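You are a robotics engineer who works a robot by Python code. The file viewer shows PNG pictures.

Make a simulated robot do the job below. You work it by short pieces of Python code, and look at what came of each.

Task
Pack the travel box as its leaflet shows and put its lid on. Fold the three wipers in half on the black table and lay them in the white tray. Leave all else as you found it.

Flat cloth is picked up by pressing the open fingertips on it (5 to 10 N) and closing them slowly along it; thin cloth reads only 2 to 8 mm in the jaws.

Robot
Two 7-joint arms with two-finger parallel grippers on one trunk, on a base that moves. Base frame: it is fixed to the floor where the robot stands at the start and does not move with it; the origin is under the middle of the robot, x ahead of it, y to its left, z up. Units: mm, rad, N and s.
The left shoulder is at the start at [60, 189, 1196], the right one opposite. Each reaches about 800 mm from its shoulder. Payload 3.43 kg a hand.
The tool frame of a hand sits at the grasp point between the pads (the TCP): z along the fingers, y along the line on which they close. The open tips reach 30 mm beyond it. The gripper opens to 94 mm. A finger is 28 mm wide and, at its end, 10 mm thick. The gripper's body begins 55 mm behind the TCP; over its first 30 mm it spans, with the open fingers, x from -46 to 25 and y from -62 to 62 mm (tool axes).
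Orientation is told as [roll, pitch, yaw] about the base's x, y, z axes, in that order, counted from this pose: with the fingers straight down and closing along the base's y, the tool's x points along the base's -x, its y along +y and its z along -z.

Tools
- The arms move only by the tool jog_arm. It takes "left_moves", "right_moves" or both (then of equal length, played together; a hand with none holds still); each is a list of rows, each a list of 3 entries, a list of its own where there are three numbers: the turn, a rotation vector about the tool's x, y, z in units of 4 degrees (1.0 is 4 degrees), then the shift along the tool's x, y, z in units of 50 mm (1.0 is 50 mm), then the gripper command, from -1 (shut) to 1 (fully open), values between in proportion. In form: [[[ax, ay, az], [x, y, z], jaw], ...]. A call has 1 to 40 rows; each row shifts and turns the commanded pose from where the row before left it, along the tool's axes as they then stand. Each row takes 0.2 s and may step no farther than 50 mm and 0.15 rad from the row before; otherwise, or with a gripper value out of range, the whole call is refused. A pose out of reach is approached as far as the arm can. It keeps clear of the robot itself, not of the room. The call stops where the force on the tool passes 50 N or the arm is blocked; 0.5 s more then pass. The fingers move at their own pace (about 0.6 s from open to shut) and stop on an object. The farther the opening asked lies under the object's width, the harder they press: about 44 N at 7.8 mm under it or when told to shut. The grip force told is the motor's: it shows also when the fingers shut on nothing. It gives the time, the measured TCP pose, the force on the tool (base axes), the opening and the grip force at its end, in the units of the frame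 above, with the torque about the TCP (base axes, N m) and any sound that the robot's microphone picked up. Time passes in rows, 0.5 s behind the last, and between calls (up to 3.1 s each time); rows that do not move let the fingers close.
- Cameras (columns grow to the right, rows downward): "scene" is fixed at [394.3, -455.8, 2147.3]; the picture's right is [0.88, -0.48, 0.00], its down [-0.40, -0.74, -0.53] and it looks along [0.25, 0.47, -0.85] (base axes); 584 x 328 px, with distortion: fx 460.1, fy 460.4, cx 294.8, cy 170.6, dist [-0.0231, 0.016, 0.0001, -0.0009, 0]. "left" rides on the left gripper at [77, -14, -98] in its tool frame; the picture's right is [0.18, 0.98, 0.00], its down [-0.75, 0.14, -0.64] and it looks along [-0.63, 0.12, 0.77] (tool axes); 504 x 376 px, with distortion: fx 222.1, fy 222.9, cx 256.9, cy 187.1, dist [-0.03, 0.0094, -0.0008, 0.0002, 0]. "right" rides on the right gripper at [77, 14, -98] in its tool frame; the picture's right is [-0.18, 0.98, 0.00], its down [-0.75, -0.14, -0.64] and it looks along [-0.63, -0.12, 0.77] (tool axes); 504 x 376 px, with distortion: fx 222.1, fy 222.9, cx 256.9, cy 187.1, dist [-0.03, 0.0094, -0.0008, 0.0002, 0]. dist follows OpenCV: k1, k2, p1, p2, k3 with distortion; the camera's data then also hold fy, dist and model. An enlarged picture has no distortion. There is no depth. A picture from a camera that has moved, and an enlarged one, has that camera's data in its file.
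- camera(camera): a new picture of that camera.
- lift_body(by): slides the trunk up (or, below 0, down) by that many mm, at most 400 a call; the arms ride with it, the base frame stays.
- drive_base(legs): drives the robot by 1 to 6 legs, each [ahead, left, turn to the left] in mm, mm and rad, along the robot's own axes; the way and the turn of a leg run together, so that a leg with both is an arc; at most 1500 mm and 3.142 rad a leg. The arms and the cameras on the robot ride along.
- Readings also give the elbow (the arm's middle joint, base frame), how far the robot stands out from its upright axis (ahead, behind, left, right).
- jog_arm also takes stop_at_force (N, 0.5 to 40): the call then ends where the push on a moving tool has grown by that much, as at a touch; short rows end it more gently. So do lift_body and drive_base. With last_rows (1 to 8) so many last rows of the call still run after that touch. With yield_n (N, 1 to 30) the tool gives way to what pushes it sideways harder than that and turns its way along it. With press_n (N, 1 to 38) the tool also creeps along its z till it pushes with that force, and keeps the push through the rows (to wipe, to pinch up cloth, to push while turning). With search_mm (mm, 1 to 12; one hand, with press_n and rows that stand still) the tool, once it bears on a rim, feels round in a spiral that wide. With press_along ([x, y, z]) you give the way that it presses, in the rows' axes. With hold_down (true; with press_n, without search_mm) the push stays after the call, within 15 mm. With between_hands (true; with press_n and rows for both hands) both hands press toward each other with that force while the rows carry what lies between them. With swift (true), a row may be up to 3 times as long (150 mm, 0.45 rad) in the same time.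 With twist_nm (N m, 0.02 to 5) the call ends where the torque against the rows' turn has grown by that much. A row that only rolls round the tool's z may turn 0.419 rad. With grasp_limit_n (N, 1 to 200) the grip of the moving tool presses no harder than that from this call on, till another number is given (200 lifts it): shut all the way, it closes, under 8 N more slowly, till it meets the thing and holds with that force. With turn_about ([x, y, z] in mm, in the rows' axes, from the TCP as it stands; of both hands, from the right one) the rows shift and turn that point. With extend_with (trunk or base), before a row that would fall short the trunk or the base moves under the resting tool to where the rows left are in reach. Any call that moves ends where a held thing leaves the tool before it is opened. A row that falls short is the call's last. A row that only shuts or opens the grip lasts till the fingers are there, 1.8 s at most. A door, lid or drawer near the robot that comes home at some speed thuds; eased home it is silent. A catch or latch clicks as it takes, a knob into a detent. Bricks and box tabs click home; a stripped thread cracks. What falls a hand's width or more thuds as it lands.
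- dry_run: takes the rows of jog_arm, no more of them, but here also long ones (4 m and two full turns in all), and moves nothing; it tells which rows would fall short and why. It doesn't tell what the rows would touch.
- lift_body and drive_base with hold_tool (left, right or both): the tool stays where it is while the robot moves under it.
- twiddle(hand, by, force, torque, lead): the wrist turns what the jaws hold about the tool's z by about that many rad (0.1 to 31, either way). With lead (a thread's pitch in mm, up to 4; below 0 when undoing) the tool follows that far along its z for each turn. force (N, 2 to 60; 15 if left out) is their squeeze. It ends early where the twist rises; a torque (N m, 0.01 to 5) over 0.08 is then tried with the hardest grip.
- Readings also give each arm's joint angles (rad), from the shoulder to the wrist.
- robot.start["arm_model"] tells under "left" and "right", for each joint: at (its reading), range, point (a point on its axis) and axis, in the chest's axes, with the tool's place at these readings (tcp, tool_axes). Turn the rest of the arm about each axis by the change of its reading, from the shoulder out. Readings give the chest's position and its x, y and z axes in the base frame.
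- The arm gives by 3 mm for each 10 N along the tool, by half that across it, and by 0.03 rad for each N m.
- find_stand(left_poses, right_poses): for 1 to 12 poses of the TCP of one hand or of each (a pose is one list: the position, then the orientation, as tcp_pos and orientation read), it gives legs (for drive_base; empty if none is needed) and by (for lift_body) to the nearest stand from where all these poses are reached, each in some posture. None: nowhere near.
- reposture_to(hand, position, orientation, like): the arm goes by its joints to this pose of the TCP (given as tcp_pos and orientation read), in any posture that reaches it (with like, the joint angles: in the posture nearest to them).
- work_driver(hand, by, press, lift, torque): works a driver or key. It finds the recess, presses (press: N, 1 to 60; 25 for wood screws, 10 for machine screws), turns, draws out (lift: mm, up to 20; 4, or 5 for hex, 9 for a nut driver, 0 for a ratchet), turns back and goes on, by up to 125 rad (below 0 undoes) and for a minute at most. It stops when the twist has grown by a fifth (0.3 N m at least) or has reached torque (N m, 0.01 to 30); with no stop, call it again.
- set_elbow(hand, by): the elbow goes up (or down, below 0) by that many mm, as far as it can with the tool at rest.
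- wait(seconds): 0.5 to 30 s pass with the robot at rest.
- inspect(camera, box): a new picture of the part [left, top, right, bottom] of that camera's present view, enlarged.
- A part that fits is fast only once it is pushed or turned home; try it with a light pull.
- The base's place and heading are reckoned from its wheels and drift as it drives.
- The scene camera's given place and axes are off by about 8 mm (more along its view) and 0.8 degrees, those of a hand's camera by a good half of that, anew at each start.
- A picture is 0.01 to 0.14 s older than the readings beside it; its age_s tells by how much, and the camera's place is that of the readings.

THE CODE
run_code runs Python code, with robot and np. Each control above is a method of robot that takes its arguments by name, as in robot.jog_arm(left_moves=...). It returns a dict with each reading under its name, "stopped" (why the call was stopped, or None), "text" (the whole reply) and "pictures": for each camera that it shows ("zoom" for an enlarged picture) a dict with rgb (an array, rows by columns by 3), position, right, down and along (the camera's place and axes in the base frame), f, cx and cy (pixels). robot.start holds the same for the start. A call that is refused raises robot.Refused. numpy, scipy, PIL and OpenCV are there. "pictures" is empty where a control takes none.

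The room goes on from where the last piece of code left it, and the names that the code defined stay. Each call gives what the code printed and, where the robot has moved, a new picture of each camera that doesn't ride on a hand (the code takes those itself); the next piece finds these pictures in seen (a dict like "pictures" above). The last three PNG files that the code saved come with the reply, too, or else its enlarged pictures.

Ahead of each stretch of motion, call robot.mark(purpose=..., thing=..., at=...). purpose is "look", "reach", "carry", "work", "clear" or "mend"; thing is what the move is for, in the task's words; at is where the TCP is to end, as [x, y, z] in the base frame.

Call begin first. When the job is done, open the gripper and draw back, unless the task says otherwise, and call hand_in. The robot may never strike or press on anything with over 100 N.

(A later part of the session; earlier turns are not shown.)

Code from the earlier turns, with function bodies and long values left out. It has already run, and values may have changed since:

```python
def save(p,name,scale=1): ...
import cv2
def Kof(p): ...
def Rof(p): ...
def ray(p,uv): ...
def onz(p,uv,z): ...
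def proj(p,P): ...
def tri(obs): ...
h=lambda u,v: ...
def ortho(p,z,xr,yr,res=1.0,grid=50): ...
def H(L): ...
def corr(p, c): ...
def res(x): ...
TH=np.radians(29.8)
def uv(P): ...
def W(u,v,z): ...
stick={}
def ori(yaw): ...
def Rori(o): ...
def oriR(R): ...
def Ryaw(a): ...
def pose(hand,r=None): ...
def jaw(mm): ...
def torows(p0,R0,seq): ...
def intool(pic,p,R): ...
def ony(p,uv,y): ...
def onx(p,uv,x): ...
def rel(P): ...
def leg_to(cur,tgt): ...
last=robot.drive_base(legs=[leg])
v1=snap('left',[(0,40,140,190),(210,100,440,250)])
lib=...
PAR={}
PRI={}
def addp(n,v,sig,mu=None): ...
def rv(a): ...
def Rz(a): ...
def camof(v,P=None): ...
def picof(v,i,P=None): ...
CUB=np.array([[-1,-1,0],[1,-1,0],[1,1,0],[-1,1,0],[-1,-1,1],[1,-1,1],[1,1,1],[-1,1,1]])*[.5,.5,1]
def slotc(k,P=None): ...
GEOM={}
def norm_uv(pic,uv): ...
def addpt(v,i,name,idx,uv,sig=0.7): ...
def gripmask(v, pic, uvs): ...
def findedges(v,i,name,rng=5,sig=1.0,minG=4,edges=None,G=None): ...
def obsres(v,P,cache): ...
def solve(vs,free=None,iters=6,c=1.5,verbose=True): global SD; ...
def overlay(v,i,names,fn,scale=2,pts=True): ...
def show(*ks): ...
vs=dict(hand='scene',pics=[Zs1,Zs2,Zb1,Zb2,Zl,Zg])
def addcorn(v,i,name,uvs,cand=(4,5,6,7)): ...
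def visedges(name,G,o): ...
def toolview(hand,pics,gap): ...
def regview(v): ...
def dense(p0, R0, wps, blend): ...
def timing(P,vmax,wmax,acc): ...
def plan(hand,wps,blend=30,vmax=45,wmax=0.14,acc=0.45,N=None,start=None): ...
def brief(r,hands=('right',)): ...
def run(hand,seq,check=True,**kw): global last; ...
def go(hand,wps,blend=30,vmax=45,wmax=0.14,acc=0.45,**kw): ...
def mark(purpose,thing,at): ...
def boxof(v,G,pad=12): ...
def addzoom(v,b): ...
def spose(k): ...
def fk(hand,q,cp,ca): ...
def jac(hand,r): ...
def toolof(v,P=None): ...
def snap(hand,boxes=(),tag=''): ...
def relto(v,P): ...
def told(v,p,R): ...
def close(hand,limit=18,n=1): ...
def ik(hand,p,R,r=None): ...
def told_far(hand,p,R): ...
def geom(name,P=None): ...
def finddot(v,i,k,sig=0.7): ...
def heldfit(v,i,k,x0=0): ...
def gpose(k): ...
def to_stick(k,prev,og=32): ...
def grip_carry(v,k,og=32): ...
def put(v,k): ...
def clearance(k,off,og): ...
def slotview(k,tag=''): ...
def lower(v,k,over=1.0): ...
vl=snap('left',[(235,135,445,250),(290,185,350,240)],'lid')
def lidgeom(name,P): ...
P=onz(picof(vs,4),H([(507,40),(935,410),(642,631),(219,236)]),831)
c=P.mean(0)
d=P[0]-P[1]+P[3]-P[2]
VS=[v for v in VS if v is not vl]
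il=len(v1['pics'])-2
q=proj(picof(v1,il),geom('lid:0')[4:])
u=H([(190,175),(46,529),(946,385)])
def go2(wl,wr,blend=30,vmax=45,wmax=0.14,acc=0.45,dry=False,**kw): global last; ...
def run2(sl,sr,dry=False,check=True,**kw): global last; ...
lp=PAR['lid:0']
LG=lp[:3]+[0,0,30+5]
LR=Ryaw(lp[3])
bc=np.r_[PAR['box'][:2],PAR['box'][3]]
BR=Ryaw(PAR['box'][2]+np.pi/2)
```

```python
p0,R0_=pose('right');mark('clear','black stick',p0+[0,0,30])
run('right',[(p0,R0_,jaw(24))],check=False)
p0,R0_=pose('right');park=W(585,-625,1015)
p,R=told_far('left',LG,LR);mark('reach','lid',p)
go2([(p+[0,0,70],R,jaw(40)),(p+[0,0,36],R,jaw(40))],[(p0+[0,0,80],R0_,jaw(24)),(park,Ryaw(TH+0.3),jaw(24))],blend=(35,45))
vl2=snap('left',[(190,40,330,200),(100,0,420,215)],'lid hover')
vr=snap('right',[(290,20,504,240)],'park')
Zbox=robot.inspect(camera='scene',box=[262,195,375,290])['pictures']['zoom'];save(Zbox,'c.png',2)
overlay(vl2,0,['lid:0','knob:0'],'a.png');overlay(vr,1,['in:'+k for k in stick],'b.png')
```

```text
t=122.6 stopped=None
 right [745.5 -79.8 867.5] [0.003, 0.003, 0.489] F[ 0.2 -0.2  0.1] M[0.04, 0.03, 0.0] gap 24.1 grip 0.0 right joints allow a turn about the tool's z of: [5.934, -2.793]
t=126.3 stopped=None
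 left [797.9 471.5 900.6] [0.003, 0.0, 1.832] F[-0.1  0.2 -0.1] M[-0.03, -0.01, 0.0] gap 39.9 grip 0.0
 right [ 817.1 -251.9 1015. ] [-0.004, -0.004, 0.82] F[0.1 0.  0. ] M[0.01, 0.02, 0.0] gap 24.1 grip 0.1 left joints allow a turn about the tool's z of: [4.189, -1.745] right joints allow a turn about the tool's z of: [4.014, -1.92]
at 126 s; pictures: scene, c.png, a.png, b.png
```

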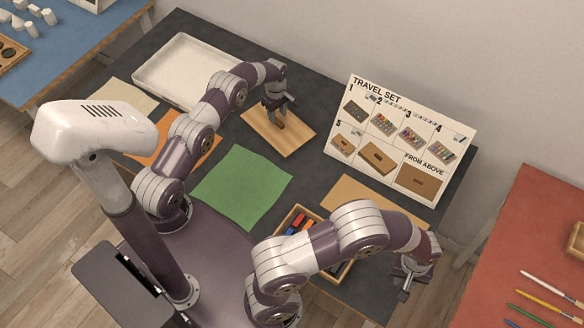

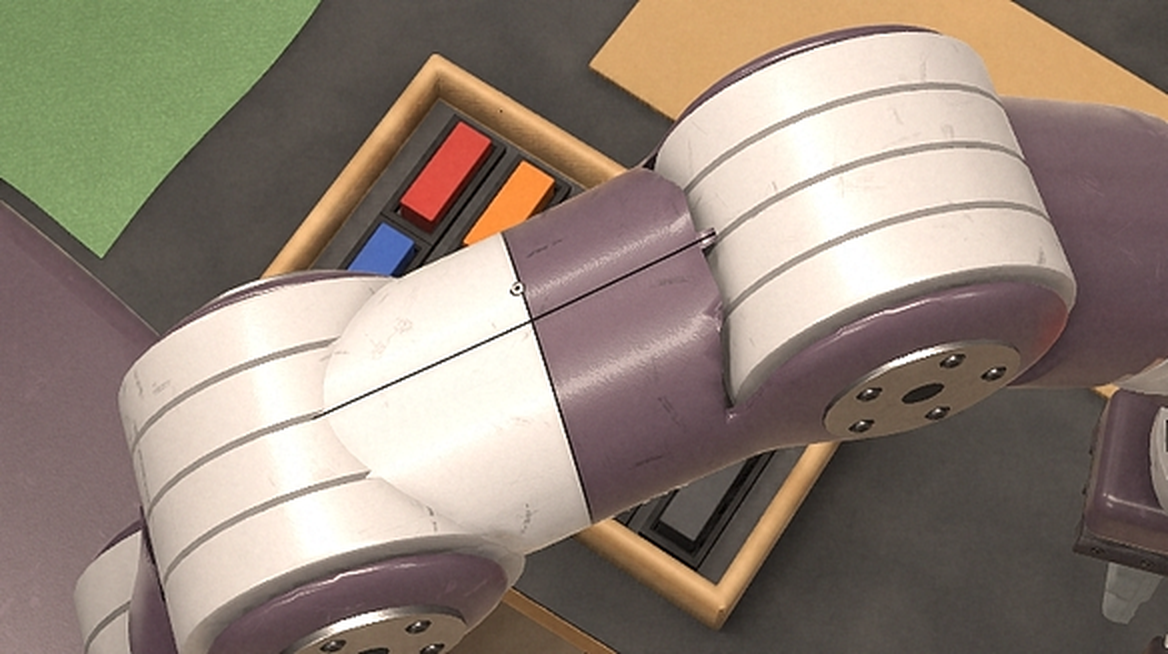

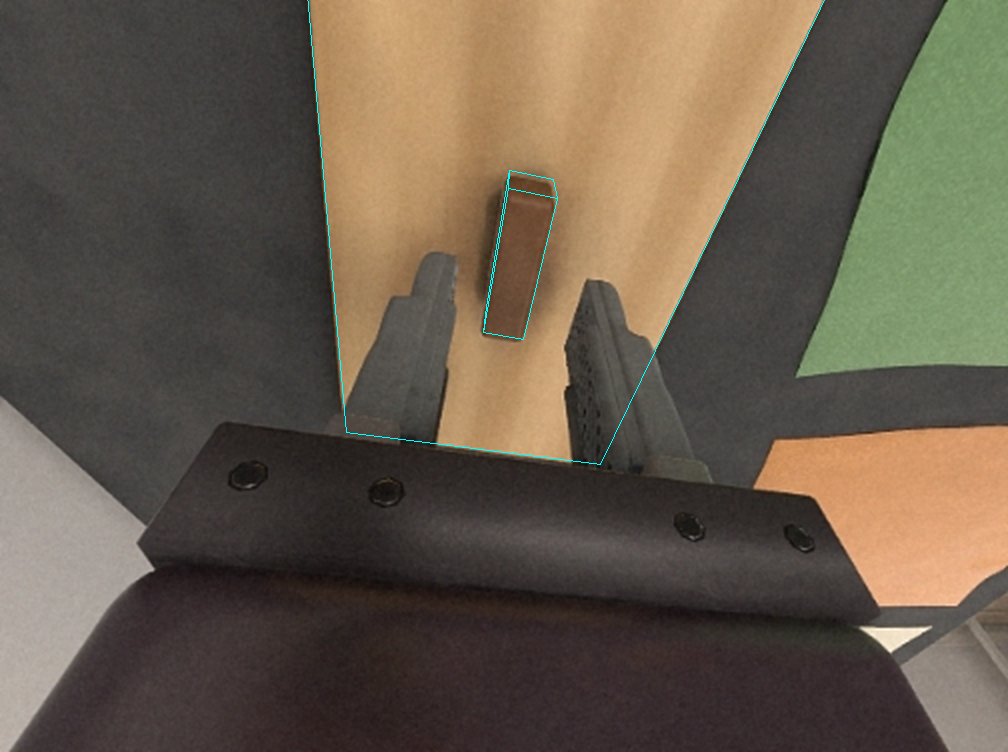

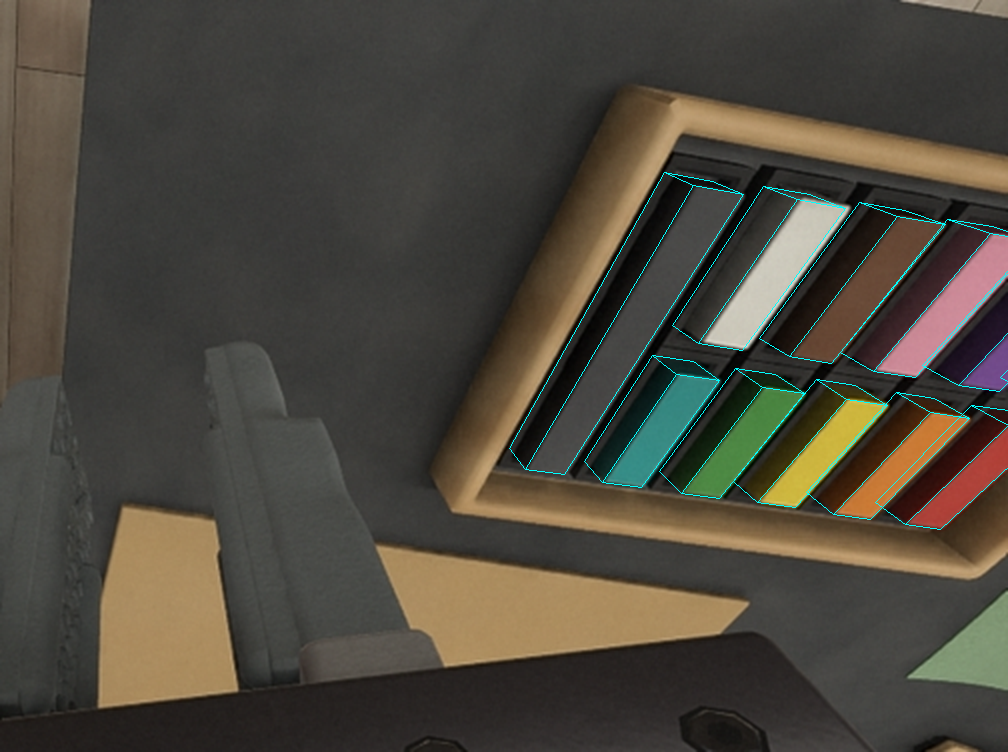

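```python
for rng in (4,2):
    findedges(vl2,1,'knob:0',rng+2);findedges(vl2,2,'lid:0',rng,edges=[(4,5),(6,7)]);findedges(vl2,0,'lid:0',2,edges=[(4,5),(6,7)])
    for kk in stick: findedges(vr,1,'in:'+kk,rng,edges=[(4,5),(5,6),(6,7),(4,7)])
    solve([vl2,vr],free=[vl2['id'],vr['id']],iters=3)
VS+=[vl2,vr];solve(VS,iters=3,verbose=False);show('lid:0','ld','Cleft',vl2['id'],vr['id'])
lp=PAR['lid:0'];print('lid in tool',relto(vl2,lp[:3]),oriR(toolof(vl2)[1])[2]-lp[3])
overlay(vl2,2,['lid:0','knob:0'],'a.png')
# outer wall of the box
addp('bw',[251,151,24.5],[3,3,3])
GEOM['bo']=lambda name,P:(CUB*[P['bw'][1],P['bw'][0],P['bw'][2]+4]-[0,0,4])@Rz(P['box'][2]).T+[P['box'][0],P['box'][1],P['box'][3]]
overlay(vr,1,['bo:0'],'b.png',pts=False)
vs['pics'].append(Zbox);overlay(vs,len(vs['pics'])-1,['bo:0'],'c.png')
```

```text
fit: n 220 median |r| by view [0.76, 0.17]
fit: n 226 median |r| by view [0.6, 0.16]
lid:0 [801.43, 471.782, 830.218, 1.835, 0.0, 0.0] +- [1.45, 1.25, 1.43, 0.0, 0.0, 0.0]
ld [252.093, 150.784, 4.5, 58.384, 17.5, 20.943] +- [0.97, 0.73, 2.0, 0.42, 0.15, 0.48]
Cleft [0.377, 0.039, -1.734, 0.423, -0.174, -0.002] +- [0.67, 0.54, 1.03, 0.16, 0.22, 0.18]
V34 [-0.163, -0.47, -0.346, 0.021, -0.063, 0.058] +- [0.63, 0.62, 0.63, 0.16, 0.15, 0.14]
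V35 [0.267, -0.36, 0.135, 0.067, -0.067, 0.02] +- [0.57, 0.52, 0.62, 0.11, 0.12, 0.1]
lid in tool [-0.6 -0.6 71.8] -0.0019110259463943624
at 126 s; pictures: a.png, b.png, c.png
```

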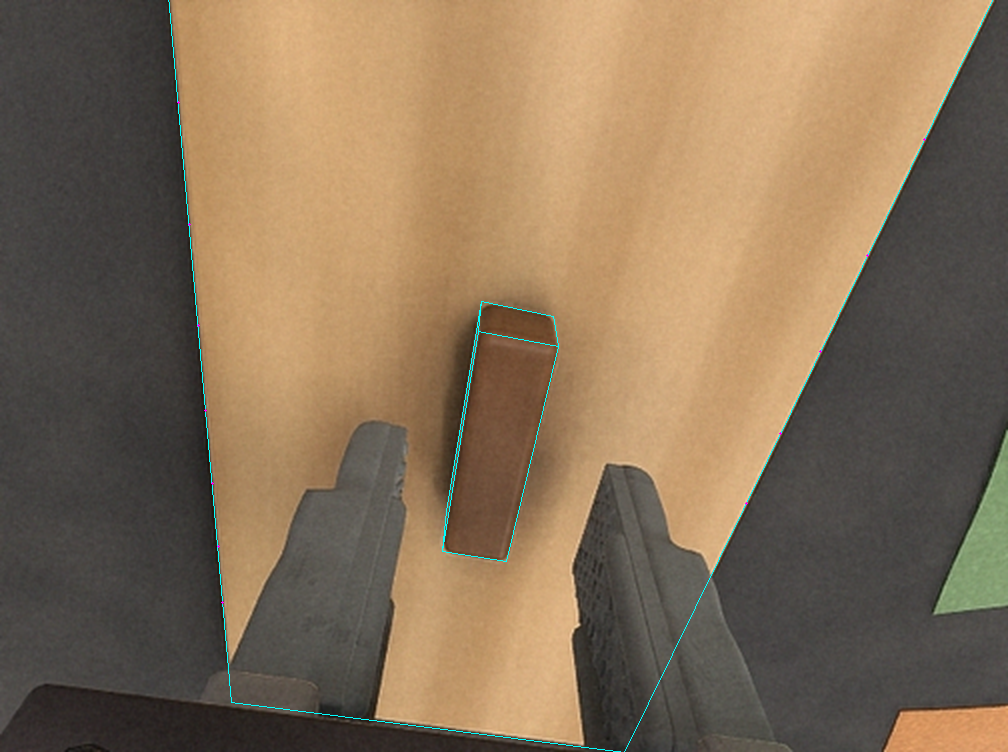

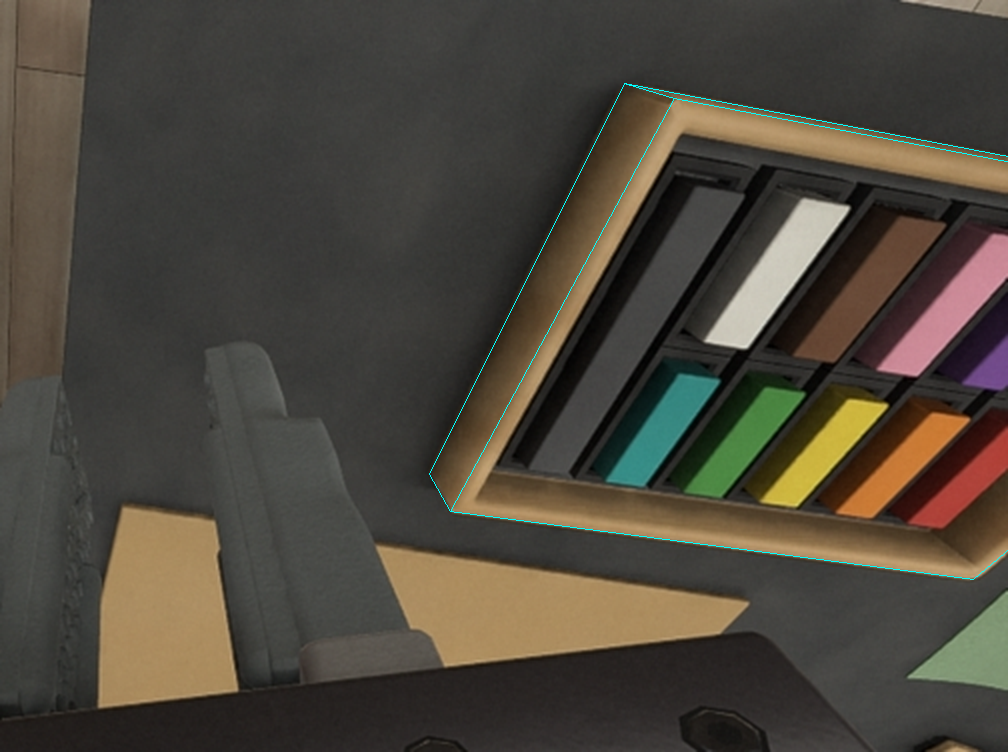

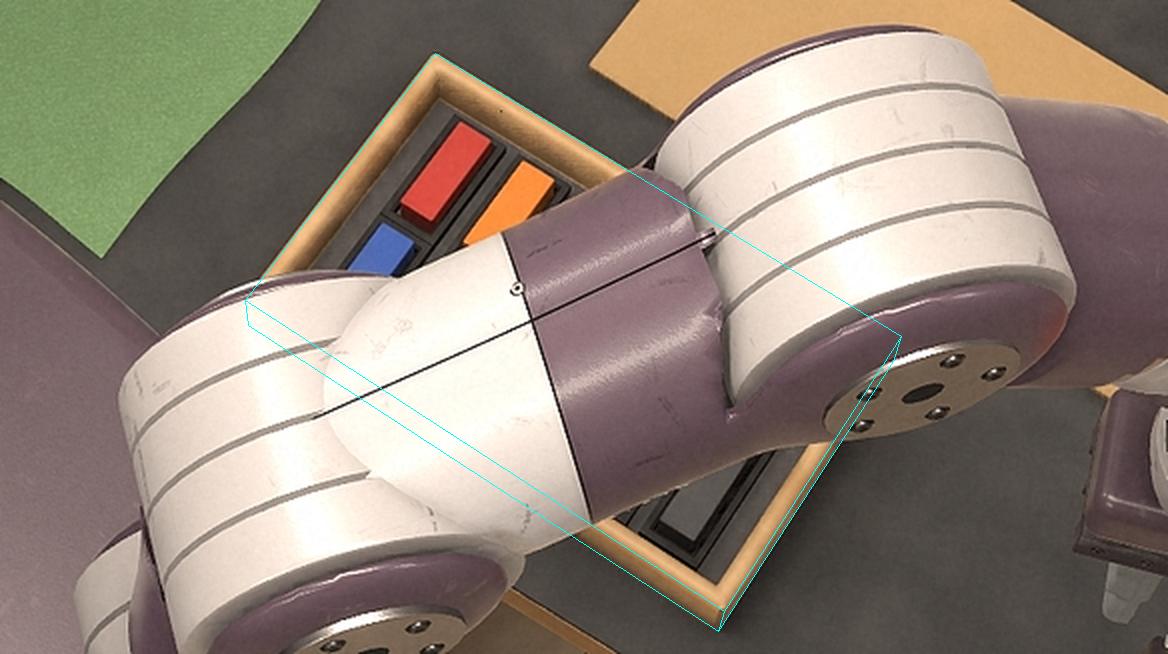

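```python
lp=PAR['lid:0'];p,R=told(vl2,lp[:3]+[0,0,33.5],Ryaw(lp[3]));mark('reach','lid',p)
seq=plan('left',[(p,R,jaw(40))],vmax=18,acc=0.6)+[(p,R,-1)]
run('left',seq,grasp_limit_n=200)
assert 12<last['left_finger_gap']<20
F0=np.array(last['left_contact_force'])
p0,R0_=pose('left');BR=Ryaw(PAR['box'][2]+np.pi/2);ztop=PAR['box'][3]+25+4.5
p,R=told_far('left',np.r_[PAR['box'][:2],ztop+33.5+18],BR);mark('carry','lid',p-[0,0,18])
Rm=Ryaw(lp[3]+0.06)
go('left',[(p0+[0,0,70],R0_,-1),(W(720,-50,p[2]+32),Rm,-1),(p+[0,0,32],R,-1),(p,R,-1)],blend=[45,120,24],vmax=40)
vl3=snap('left',[(100,0,420,215)],'lid over box')
vr2=snap('right',[(290,20,504,240),(370,30,470,110),(350,125,450,205)],'park2')
Zbox2=robot.inspect(camera='scene',box=[262,195,375,290])['pictures']['zoom'];vs['pics'].append(Zbox2);ib=len(vs['pics'])-1
pt,Rt=toolof(vl3);c=pt+Rt@[0,0,33.5];addp('lid:1',np.r_[c,oriR(Rt)[2],0,0],[3,3,3,.02,.015,.015])
overlay(vr2,1,['bo:0','lid:1'],'a.png');overlay(vs,ib,['bo:0','lid:1'],'b.png');overlay(vl3,0,['lid:1','knob:1'],'c.png')
```

```text
t=128.0 stopped=None
 left [798.8 471.7 862.1] [0.007, 0.0, 1.839] F[-0.4  0.1  0.1] M[-0.01, -0.08, -0.05] gap 17.4 grip 45.0 left joints allow a turn about the tool's z of: [4.189, -1.745]
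t=131.9 stopped=None
 left [702.9  -0.3 905.4] [0.004, 0.0, 2.065] F[-0.1  0.  -2.8] M[-0.01, -0.01, 0.01] gap 17.4 grip 44.0 left joints allow a turn about the tool's z of: [5.411, -0.524]
at 132 s; pictures: scene, a.png, b.png, c.png
```

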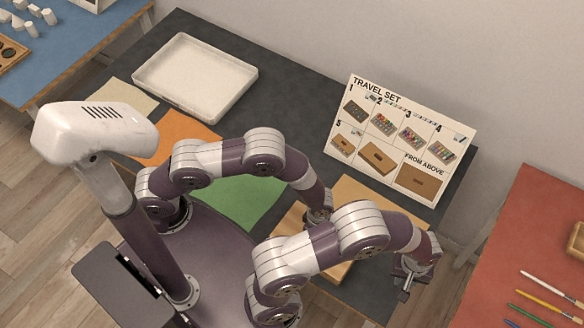

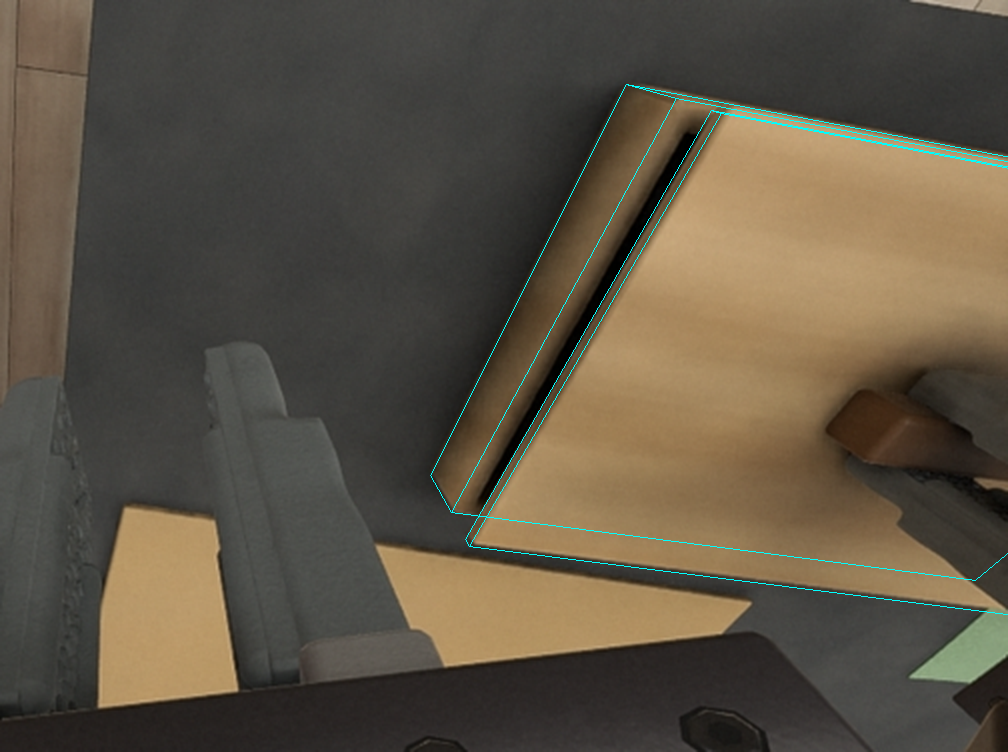

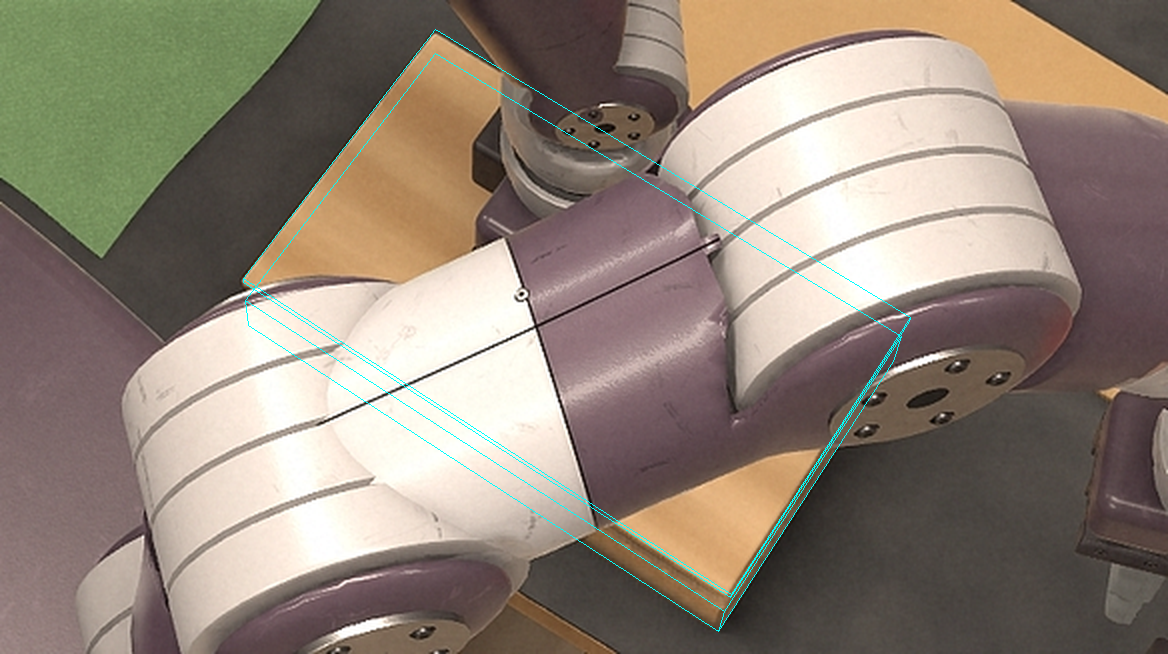

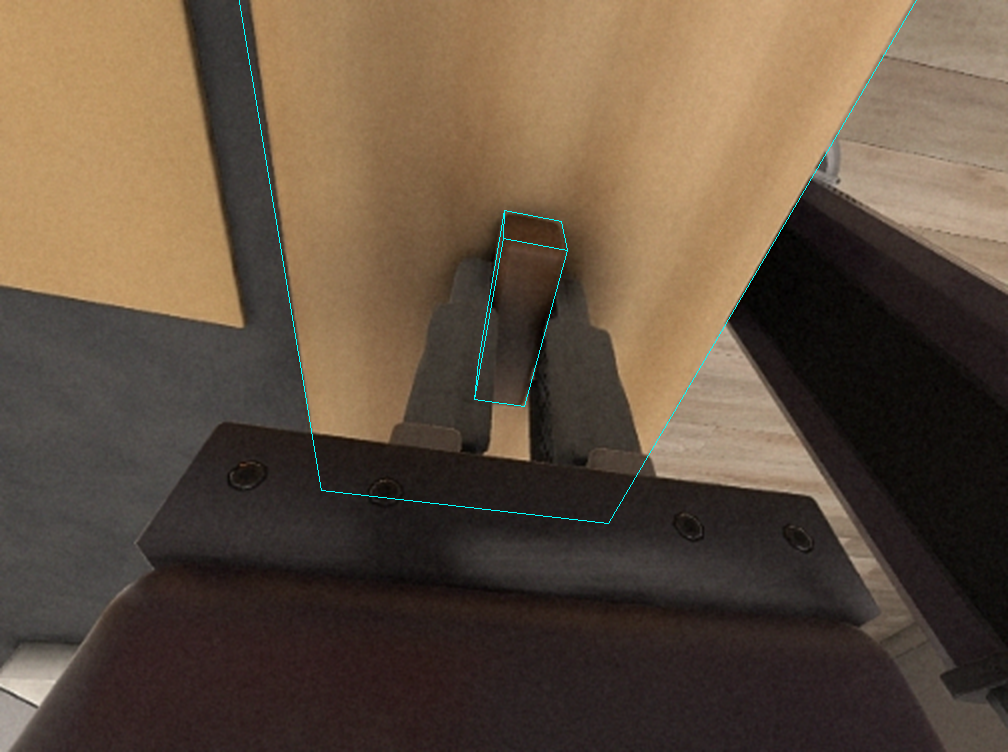

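```python
vs['pics'].append(robot.inspect(camera='scene',box=[262,195,330,245])['pictures']['zoom']);ic1=len(vs['pics'])-1
vs['pics'].append(robot.inspect(camera='scene',box=[305,250,370,292])['pictures']['zoom']);ic2=len(vs['pics'])-1
# register the right camera by the mat's corners, same in both pictures
def corner(pic,q,win=5):
    g=cv2.cvtColor(pic['rgb'],cv2.COLOR_RGB2GRAY);c=np.array([[q]],np.float32);cv2.cornerSubPix(g,c,(win,win),(-1,-1),(3,40,0.01));return c[0,0]
PRI['bw']=(PAR['bw'].copy(),np.array([3,3,3.]))
for rng in (3,2):
    findedges(vr,1,'bo:0',rng,edges=[(0,1),(5,6)]);findedges(vs,ib-1,'bo:0',rng,edges=[(5,6),(6,7)]);findedges(vs,3,'bo:0',rng,edges=[(0,1),(0,3)])
    solve([vr,vs],free=['bw'],iters=2)
show('bw')
for nm,q,q2 in [('p:m1',(122,506),(124,507)),('p:m2',(749,602),(751,603))]:
    a=corner(vr['pics'][1],h(*q));b=corner(vr2['pics'][1],h(*q2));print(a,b)
    addp(nm,onz(picof(vr,1),a,PAR['zm'][0]),0.1);addpt(vr2,1,nm,[0],[b],0.5)
findedges(vr2,1,'bo:0',3,edges=[(0,1)]);findedges(vr2,2,'bo:0',4,edges=[(0,1)])
PAR[vr2['id']]=PAR[vr['id']].copy();solve([vr2],free=[vr2['id']],iters=3)
for rng in (4,2):
    findedges(vr2,1,'lid:1',rng,edges=[(4,5),(4,7)]);findedges(vr2,3,'lid:1',rng*2,edges=[(4,5),(4,7)],sig=2)
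    findedges(vs,ic1,'lid:1',rng,edges=[(5,6)]);findedges(vs,ic2,'lid:1',rng,edges=[(4,7),(6,7)])
    findedges(vl3,1,'lid:1',rng,edges=[(4,5),(6,7)]);findedges(vl3,1,'knob:1',rng,edges=[(0,3)])
    solve([vr2,vs,vl3],free=['lid:1',vl3['id']],iters=3)
show('lid:1',vl3['id']);L1_=PAR['lid:1'];print('lid - box',(L1_[:3]-PAR['box'][[0,1,3]])@Rz(PAR['box'][2]),L1_[3]-PAR['box'][2]-np.pi/2)
overlay(vr2,3,['bo:0','lid:1'],'a.png');overlay(vs,ic1,['bo:0','lid:1'],'b.png');overlay(vs,ic2,['bo:0','lid:1'],'c.png')
```

```text
fit: n 1242 median |r| by view [0.11, 0.17]
fit: n 1248 median |r| by view [0.11, 0.17]
bw [252.066, 148.235, 26.915] +- [0.28, 0.37, 0.59]
[ 60.7 252.8] [ 61.7 253.1]
[374.6 300.8] [375.7 300.7]
fit: n 16 median |r| by view [0.12]
fit: n 1133 median |r| by view [0.21, 0.17, 0.15]
fit: n 1133 median |r| by view [0.21, 0.17, 0.31]
lid:1 [705.7, -1.053, 871.769, 2.062, 0.005, -0.013] +- [0.29, 0.35, 0.59, 0.0, 0.01, 0.0]
V36 [0.633, -0.68, -1.214, 0.105, 0.022, -0.022] +- [0.39, 0.39, 0.55, 0.16, 0.17, 0.16]
lid - box [ 1.  -0.6 46.5] -0.003925318581922799
at 132 s; pictures: a.png, b.png, c.png
```

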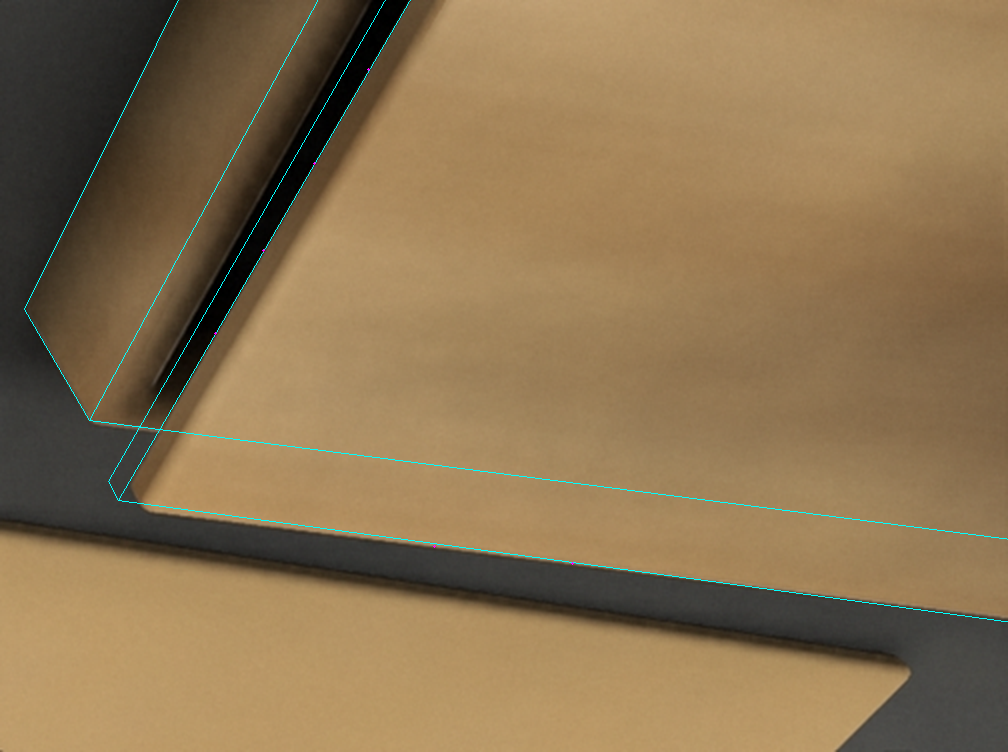

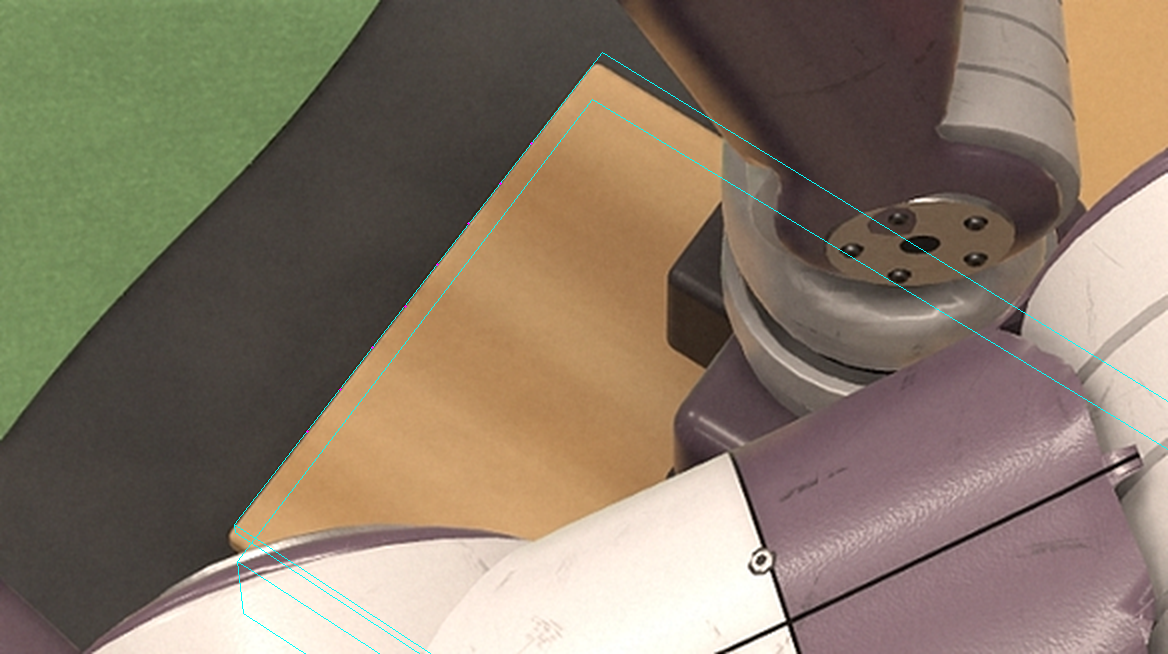

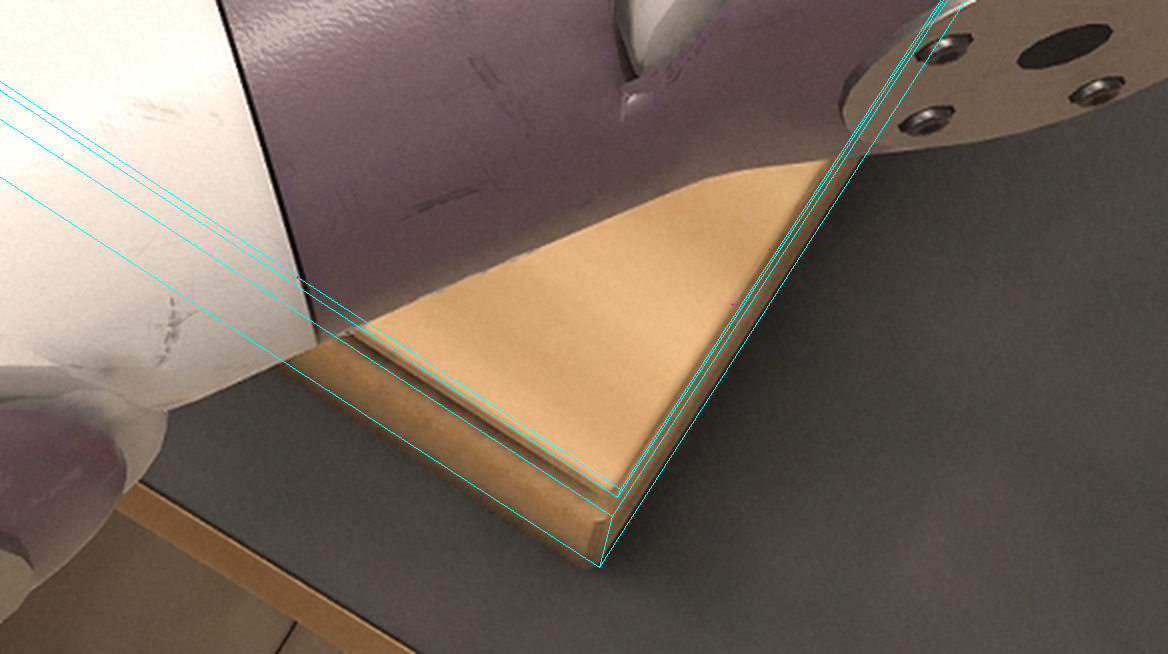

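```python
for v in (vr2,vs):
    for key in [k for k in v['obs'] if k[1]=='lid:1']: del v['obs'][key]
def addnear(v,i,name,uvs,sig=1.0):
    q=proj(picof(v,i),geom(name)[4:]);u=H(uvs);addpt(v,i,name,[4+int(np.argmin(np.linalg.norm(q-a,axis=1))) for a in u],u,sig)
addnear(vr2,3,'lid:1',[(143,510)],2);addnear(vr2,1,'lid:1',[(724,114)]);addnear(vs,ic1,'lid:1',[(597,62),(228,535)],1.5);addnear(vs,ic2,'lid:1',[(609,491)],1.5)
solve([vr2,vs,vl3],free=['lid:1',vl3['id']],iters=5,c=5)
findedges(vr2,1,'lid:1',2,edges=[(4,5),(6,7)]);findedges(vs,ic1,'lid:1',2,edges=[(5,6)])
solve([vr2,vs,vl3],free=['lid:1',vl3['id']],iters=3,c=3)
show('lid:1',vl3['id']);L1_=PAR['lid:1'];print('lid - box',(L1_[:3]-PAR['box'][[0,1,3]])@Rz(PAR['box'][2]),L1_[3]-PAR['box'][2]-np.pi/2)
print('lid in tool',relto(vl3,L1_[:3]))
PAR['bw'][:]=[251,151,24.5]
overlay(vr2,2,['bo:0','lid:1'],'a.png');overlay(vs,ic1,['lid:1'],'b.png');overlay(vs,ic2,['bo:0','lid:1'],'c.png')
```

```text
fit: n 1119 median |r| by view [0.16, 0.17, 0.16]
fit: n 1127 median |r| by view [0.16, 0.17, 0.16]
lid:1 [704.114, -1.044, 872.084, 2.064, -0.007, 0.009] +- [0.26, 0.33, 0.58, 0.0, 0.01, 0.0]
V36 [-0.512, -0.219, -0.845, -0.044, 0.011, 0.066] +- [0.35, 0.38, 0.54, 0.16, 0.17, 0.14]
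lid - box [-0.4  0.2 46.8] -0.0027336370565547163
lid in tool [-0.5  0.  33.6]
at 132 s; pictures: a.png, b.png, c.png
```

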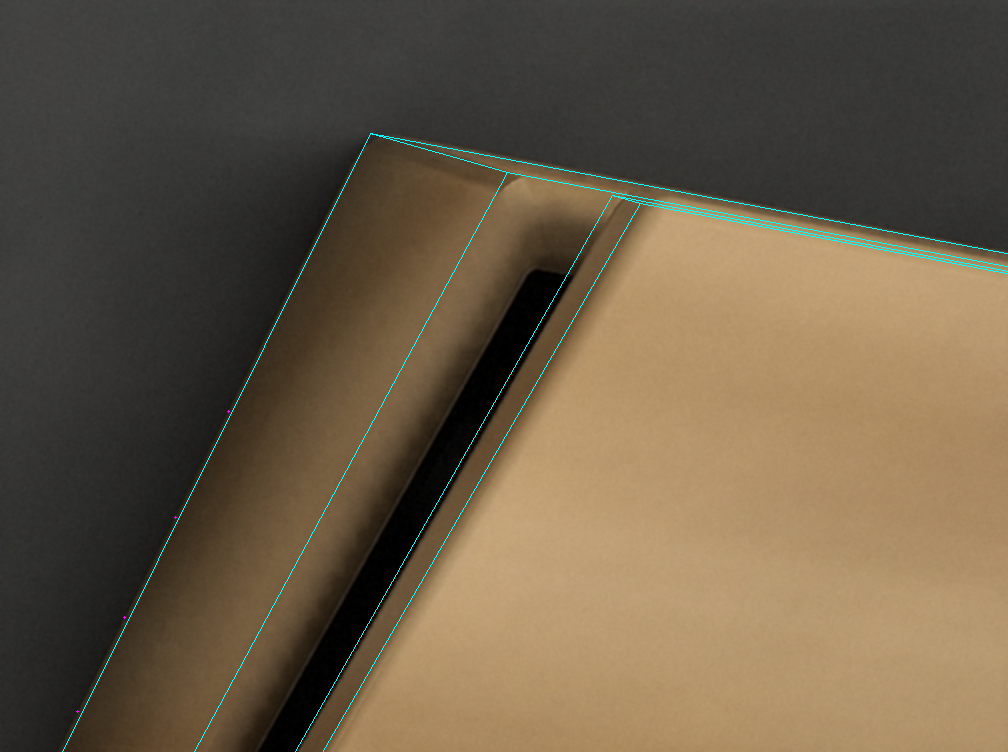

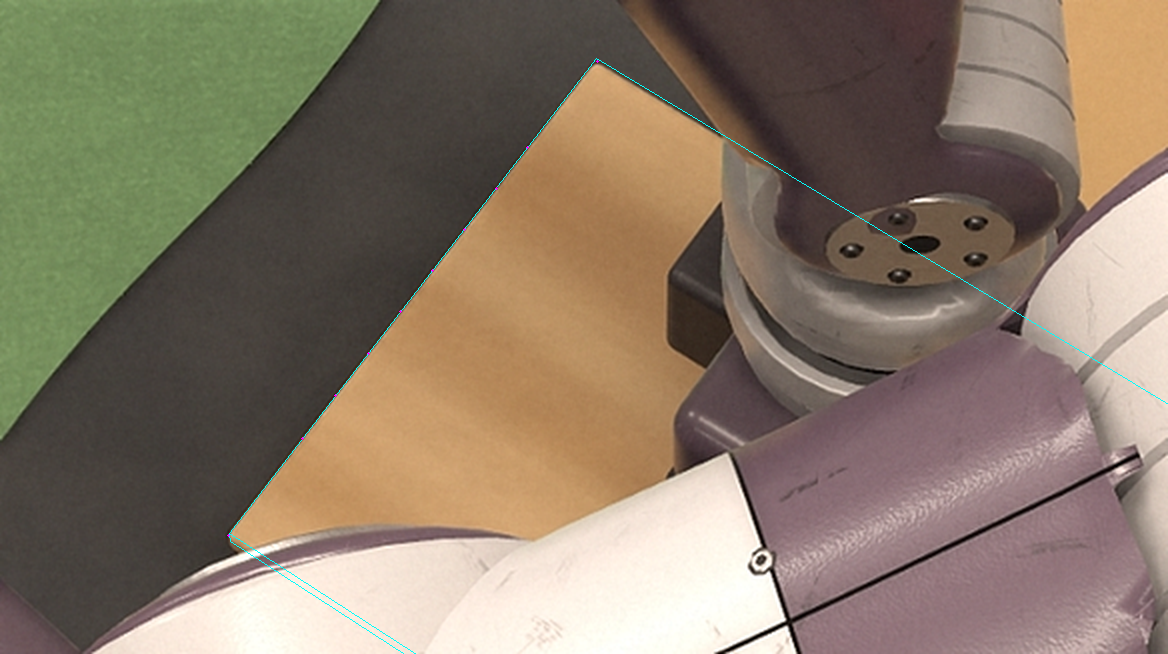

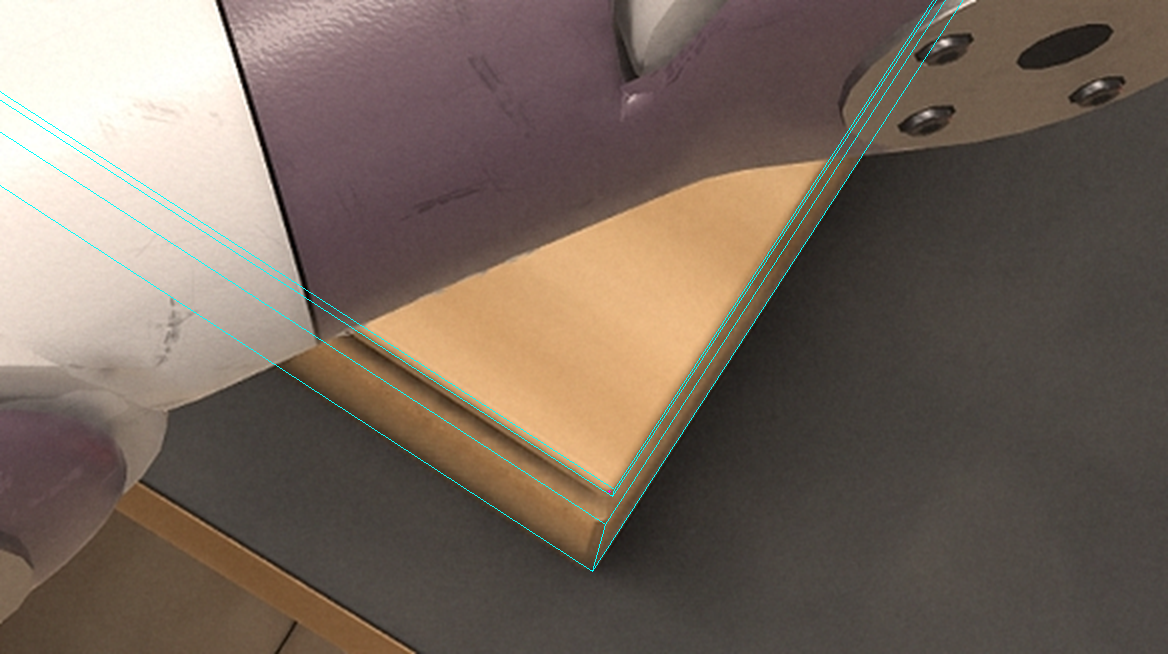

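```python
p0,R0_=pose('left');Rb=Rz(PAR['box'][2]);p=p0+Rb@[0.4,-0.2,0];R=Rz(0.002)@R0_
mark('carry','lid',p-[0,0,17])
run('left',[(p-[0,0,d],R,-1) for d in (4,8,11,13,15,17,19,21)],stop_at_force=7)
print('down by',p0[2]-last['left_tcp_pos'][2])
def lidlook(tag):
    v=snap('right',[(290,20,504,240),(370,30,470,110),(350,125,450,205)],tag);PAR[v['id']]=PAR[vr2['id']].copy()
    z=robot.inspect(camera='scene',box=[305,250,370,292])['pictures']['zoom']
    save(v['pics'][2],'a.png',2);save(v['pics'][3],'b.png',2);save(z,'c.png',2);return v,z
vr3,zz=lidlook('lid down')
```

```text
t=134.0 stopped=stopped in row 8 (left hand): the force on the tool changed by as much as was asked; the commanded pose now lies on the row's line, as far along as the tool got
 left [704.3   0.3 890.2] [0.003, -0.003, 2.065] F[ 0.1  0.4 -3. ] M[-0.01, 0.01, 0.02] gap 17.4 grip 43.8 left joints allow a turn about the tool's z of: [5.411, -0.524] stopped in row 8 (left hand): the force on the tool changed by as much as was asked; the commanded pose now lies on the row's line, as far along as the tool got
down by 15.199999999999932
at 134 s; pictures: scene, a.png, b.png, c.png
```

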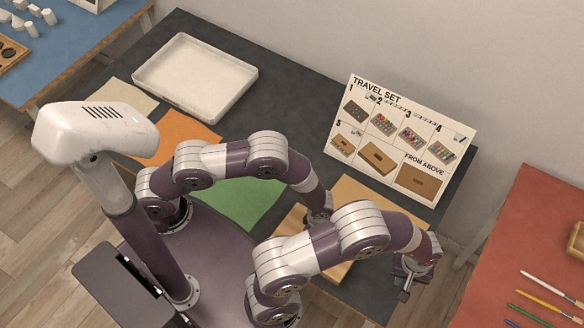

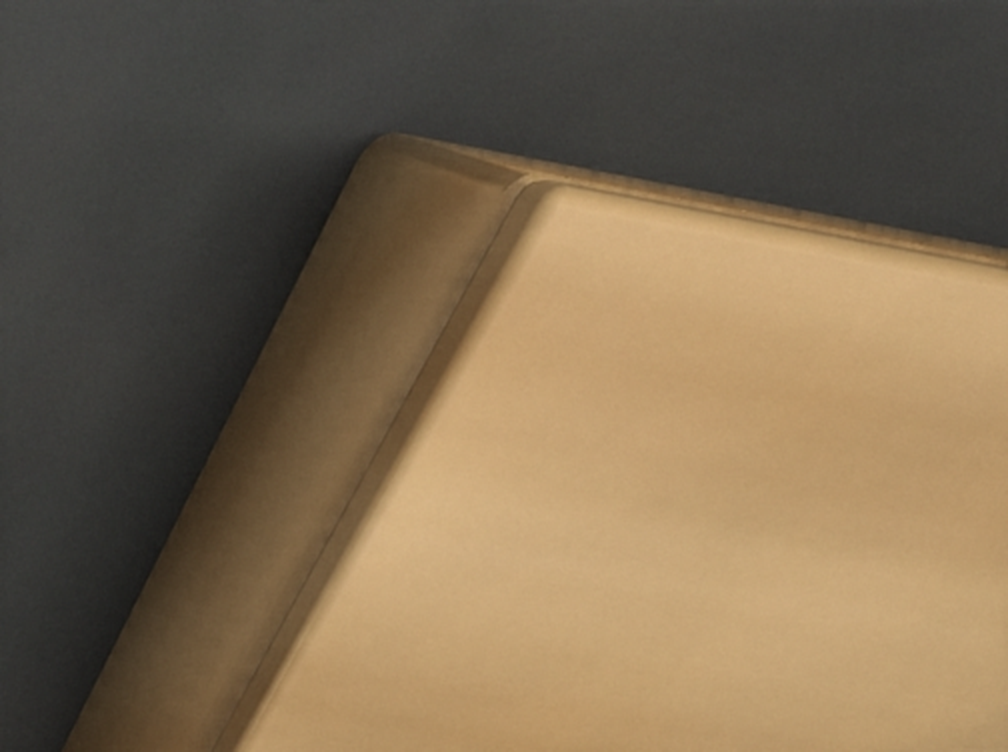

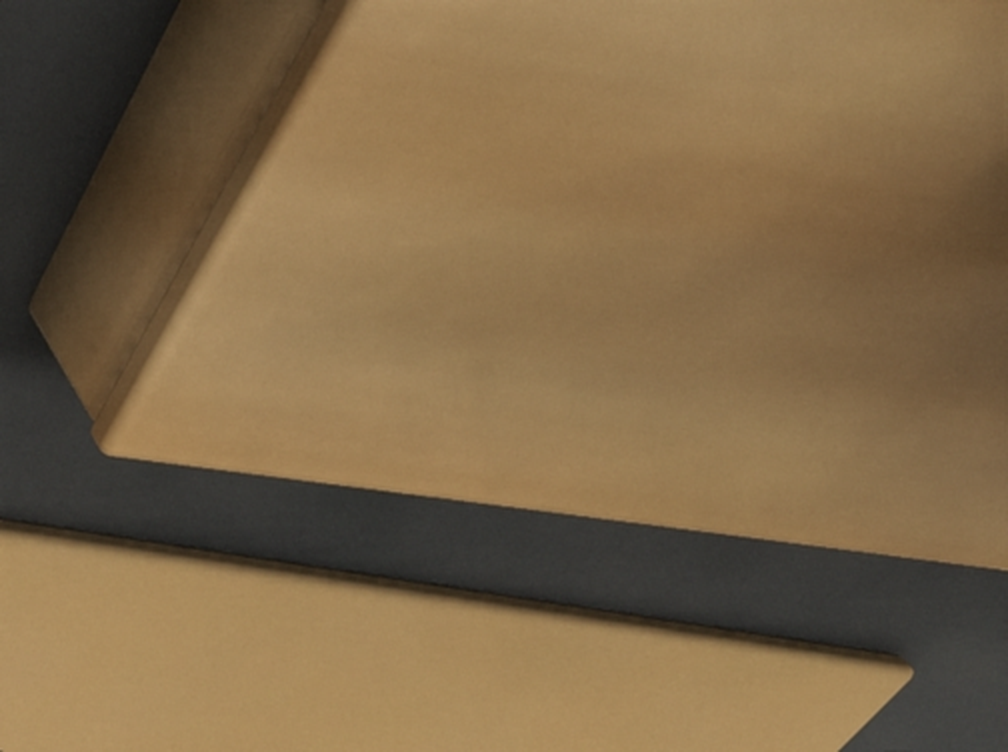

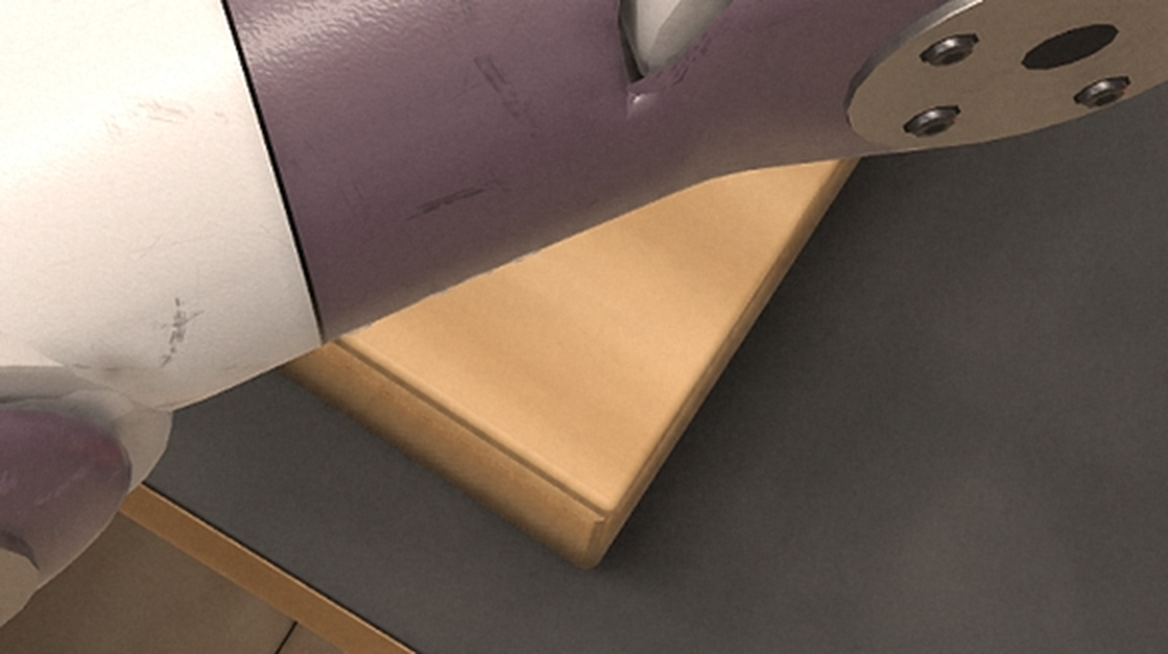

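```python
p0,R0_=pose('left');mark('work','lid',p0-[0,0,1.5])
run('left',[(p0,R0_,-1)]*6,check=False,press_n=20)
print(last['text'])
vr3,zz=lidlook('lid pressed')
```

```text
t=135.3 stopped=None
 left [703.9   0.4 889.8] [0.002, -0.001, 2.065] F[-3.3  2.3 15.4] M[-0.22, 0.05, -0.09] gap 17.4 grip 44.3 left joints allow a turn about the tool's z of: [5.411, -0.524]
time_s: 135.3
left_tcp_pos: [703.9, 0.4, 889.8]
left_orientation: [0.002, -0.001, 2.065]
left_contact_force: [-3.3, 2.3, 15.4]
left_mean force: [-1.57, 3.58, 15.24]
left_moment: [-0.22, 0.05, -0.09]
left_finger_gap: 17.4
left_gripper_force: 44.3
left_joint angles: [-0.805, 0.792, 0.387, 1.602, 0.003, 0.361, 2.485]
left_elbow: [587.0, 54.0, 1335.9]
right_tcp_pos: [816.9, -252.6, 1014.9]
right_orientation: [-0.004, -0.005, 0.82]
right_contact_force: [0.1, 0.3, -0.2]
right_mean force: [0.03, 0.17, -0.08]
right_moment: [-0.03, 0.01, 0.0]
right_finger_gap: 24.1
right_gripper_force: 0.0
right_joint angles: [0.578, 0.126, 0.761, 1.67, 0.003, 0.579, -1.021]
right_elbow: [641.0, -216.9, 1427.0]
left joints allow a turn about the tool's z of: [5.411, -0.524]
trunk travel left (down, up): [-768.0, 222.0]
robot x, y, heading: [350.8, -28.9, 0.376]
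stands out: [400.0, 250.0, 280.0, 430.0]
chest position: [353.5, -32.0, 1195.8]
chest axes: [[0.9288, 0.3707, -0.0001], [-0.3707, 0.9288, 0.0007], [0.0003, -0.0007, 1.0]]
at 135 s; pictures: scene, a.png, b.png, c.png
```

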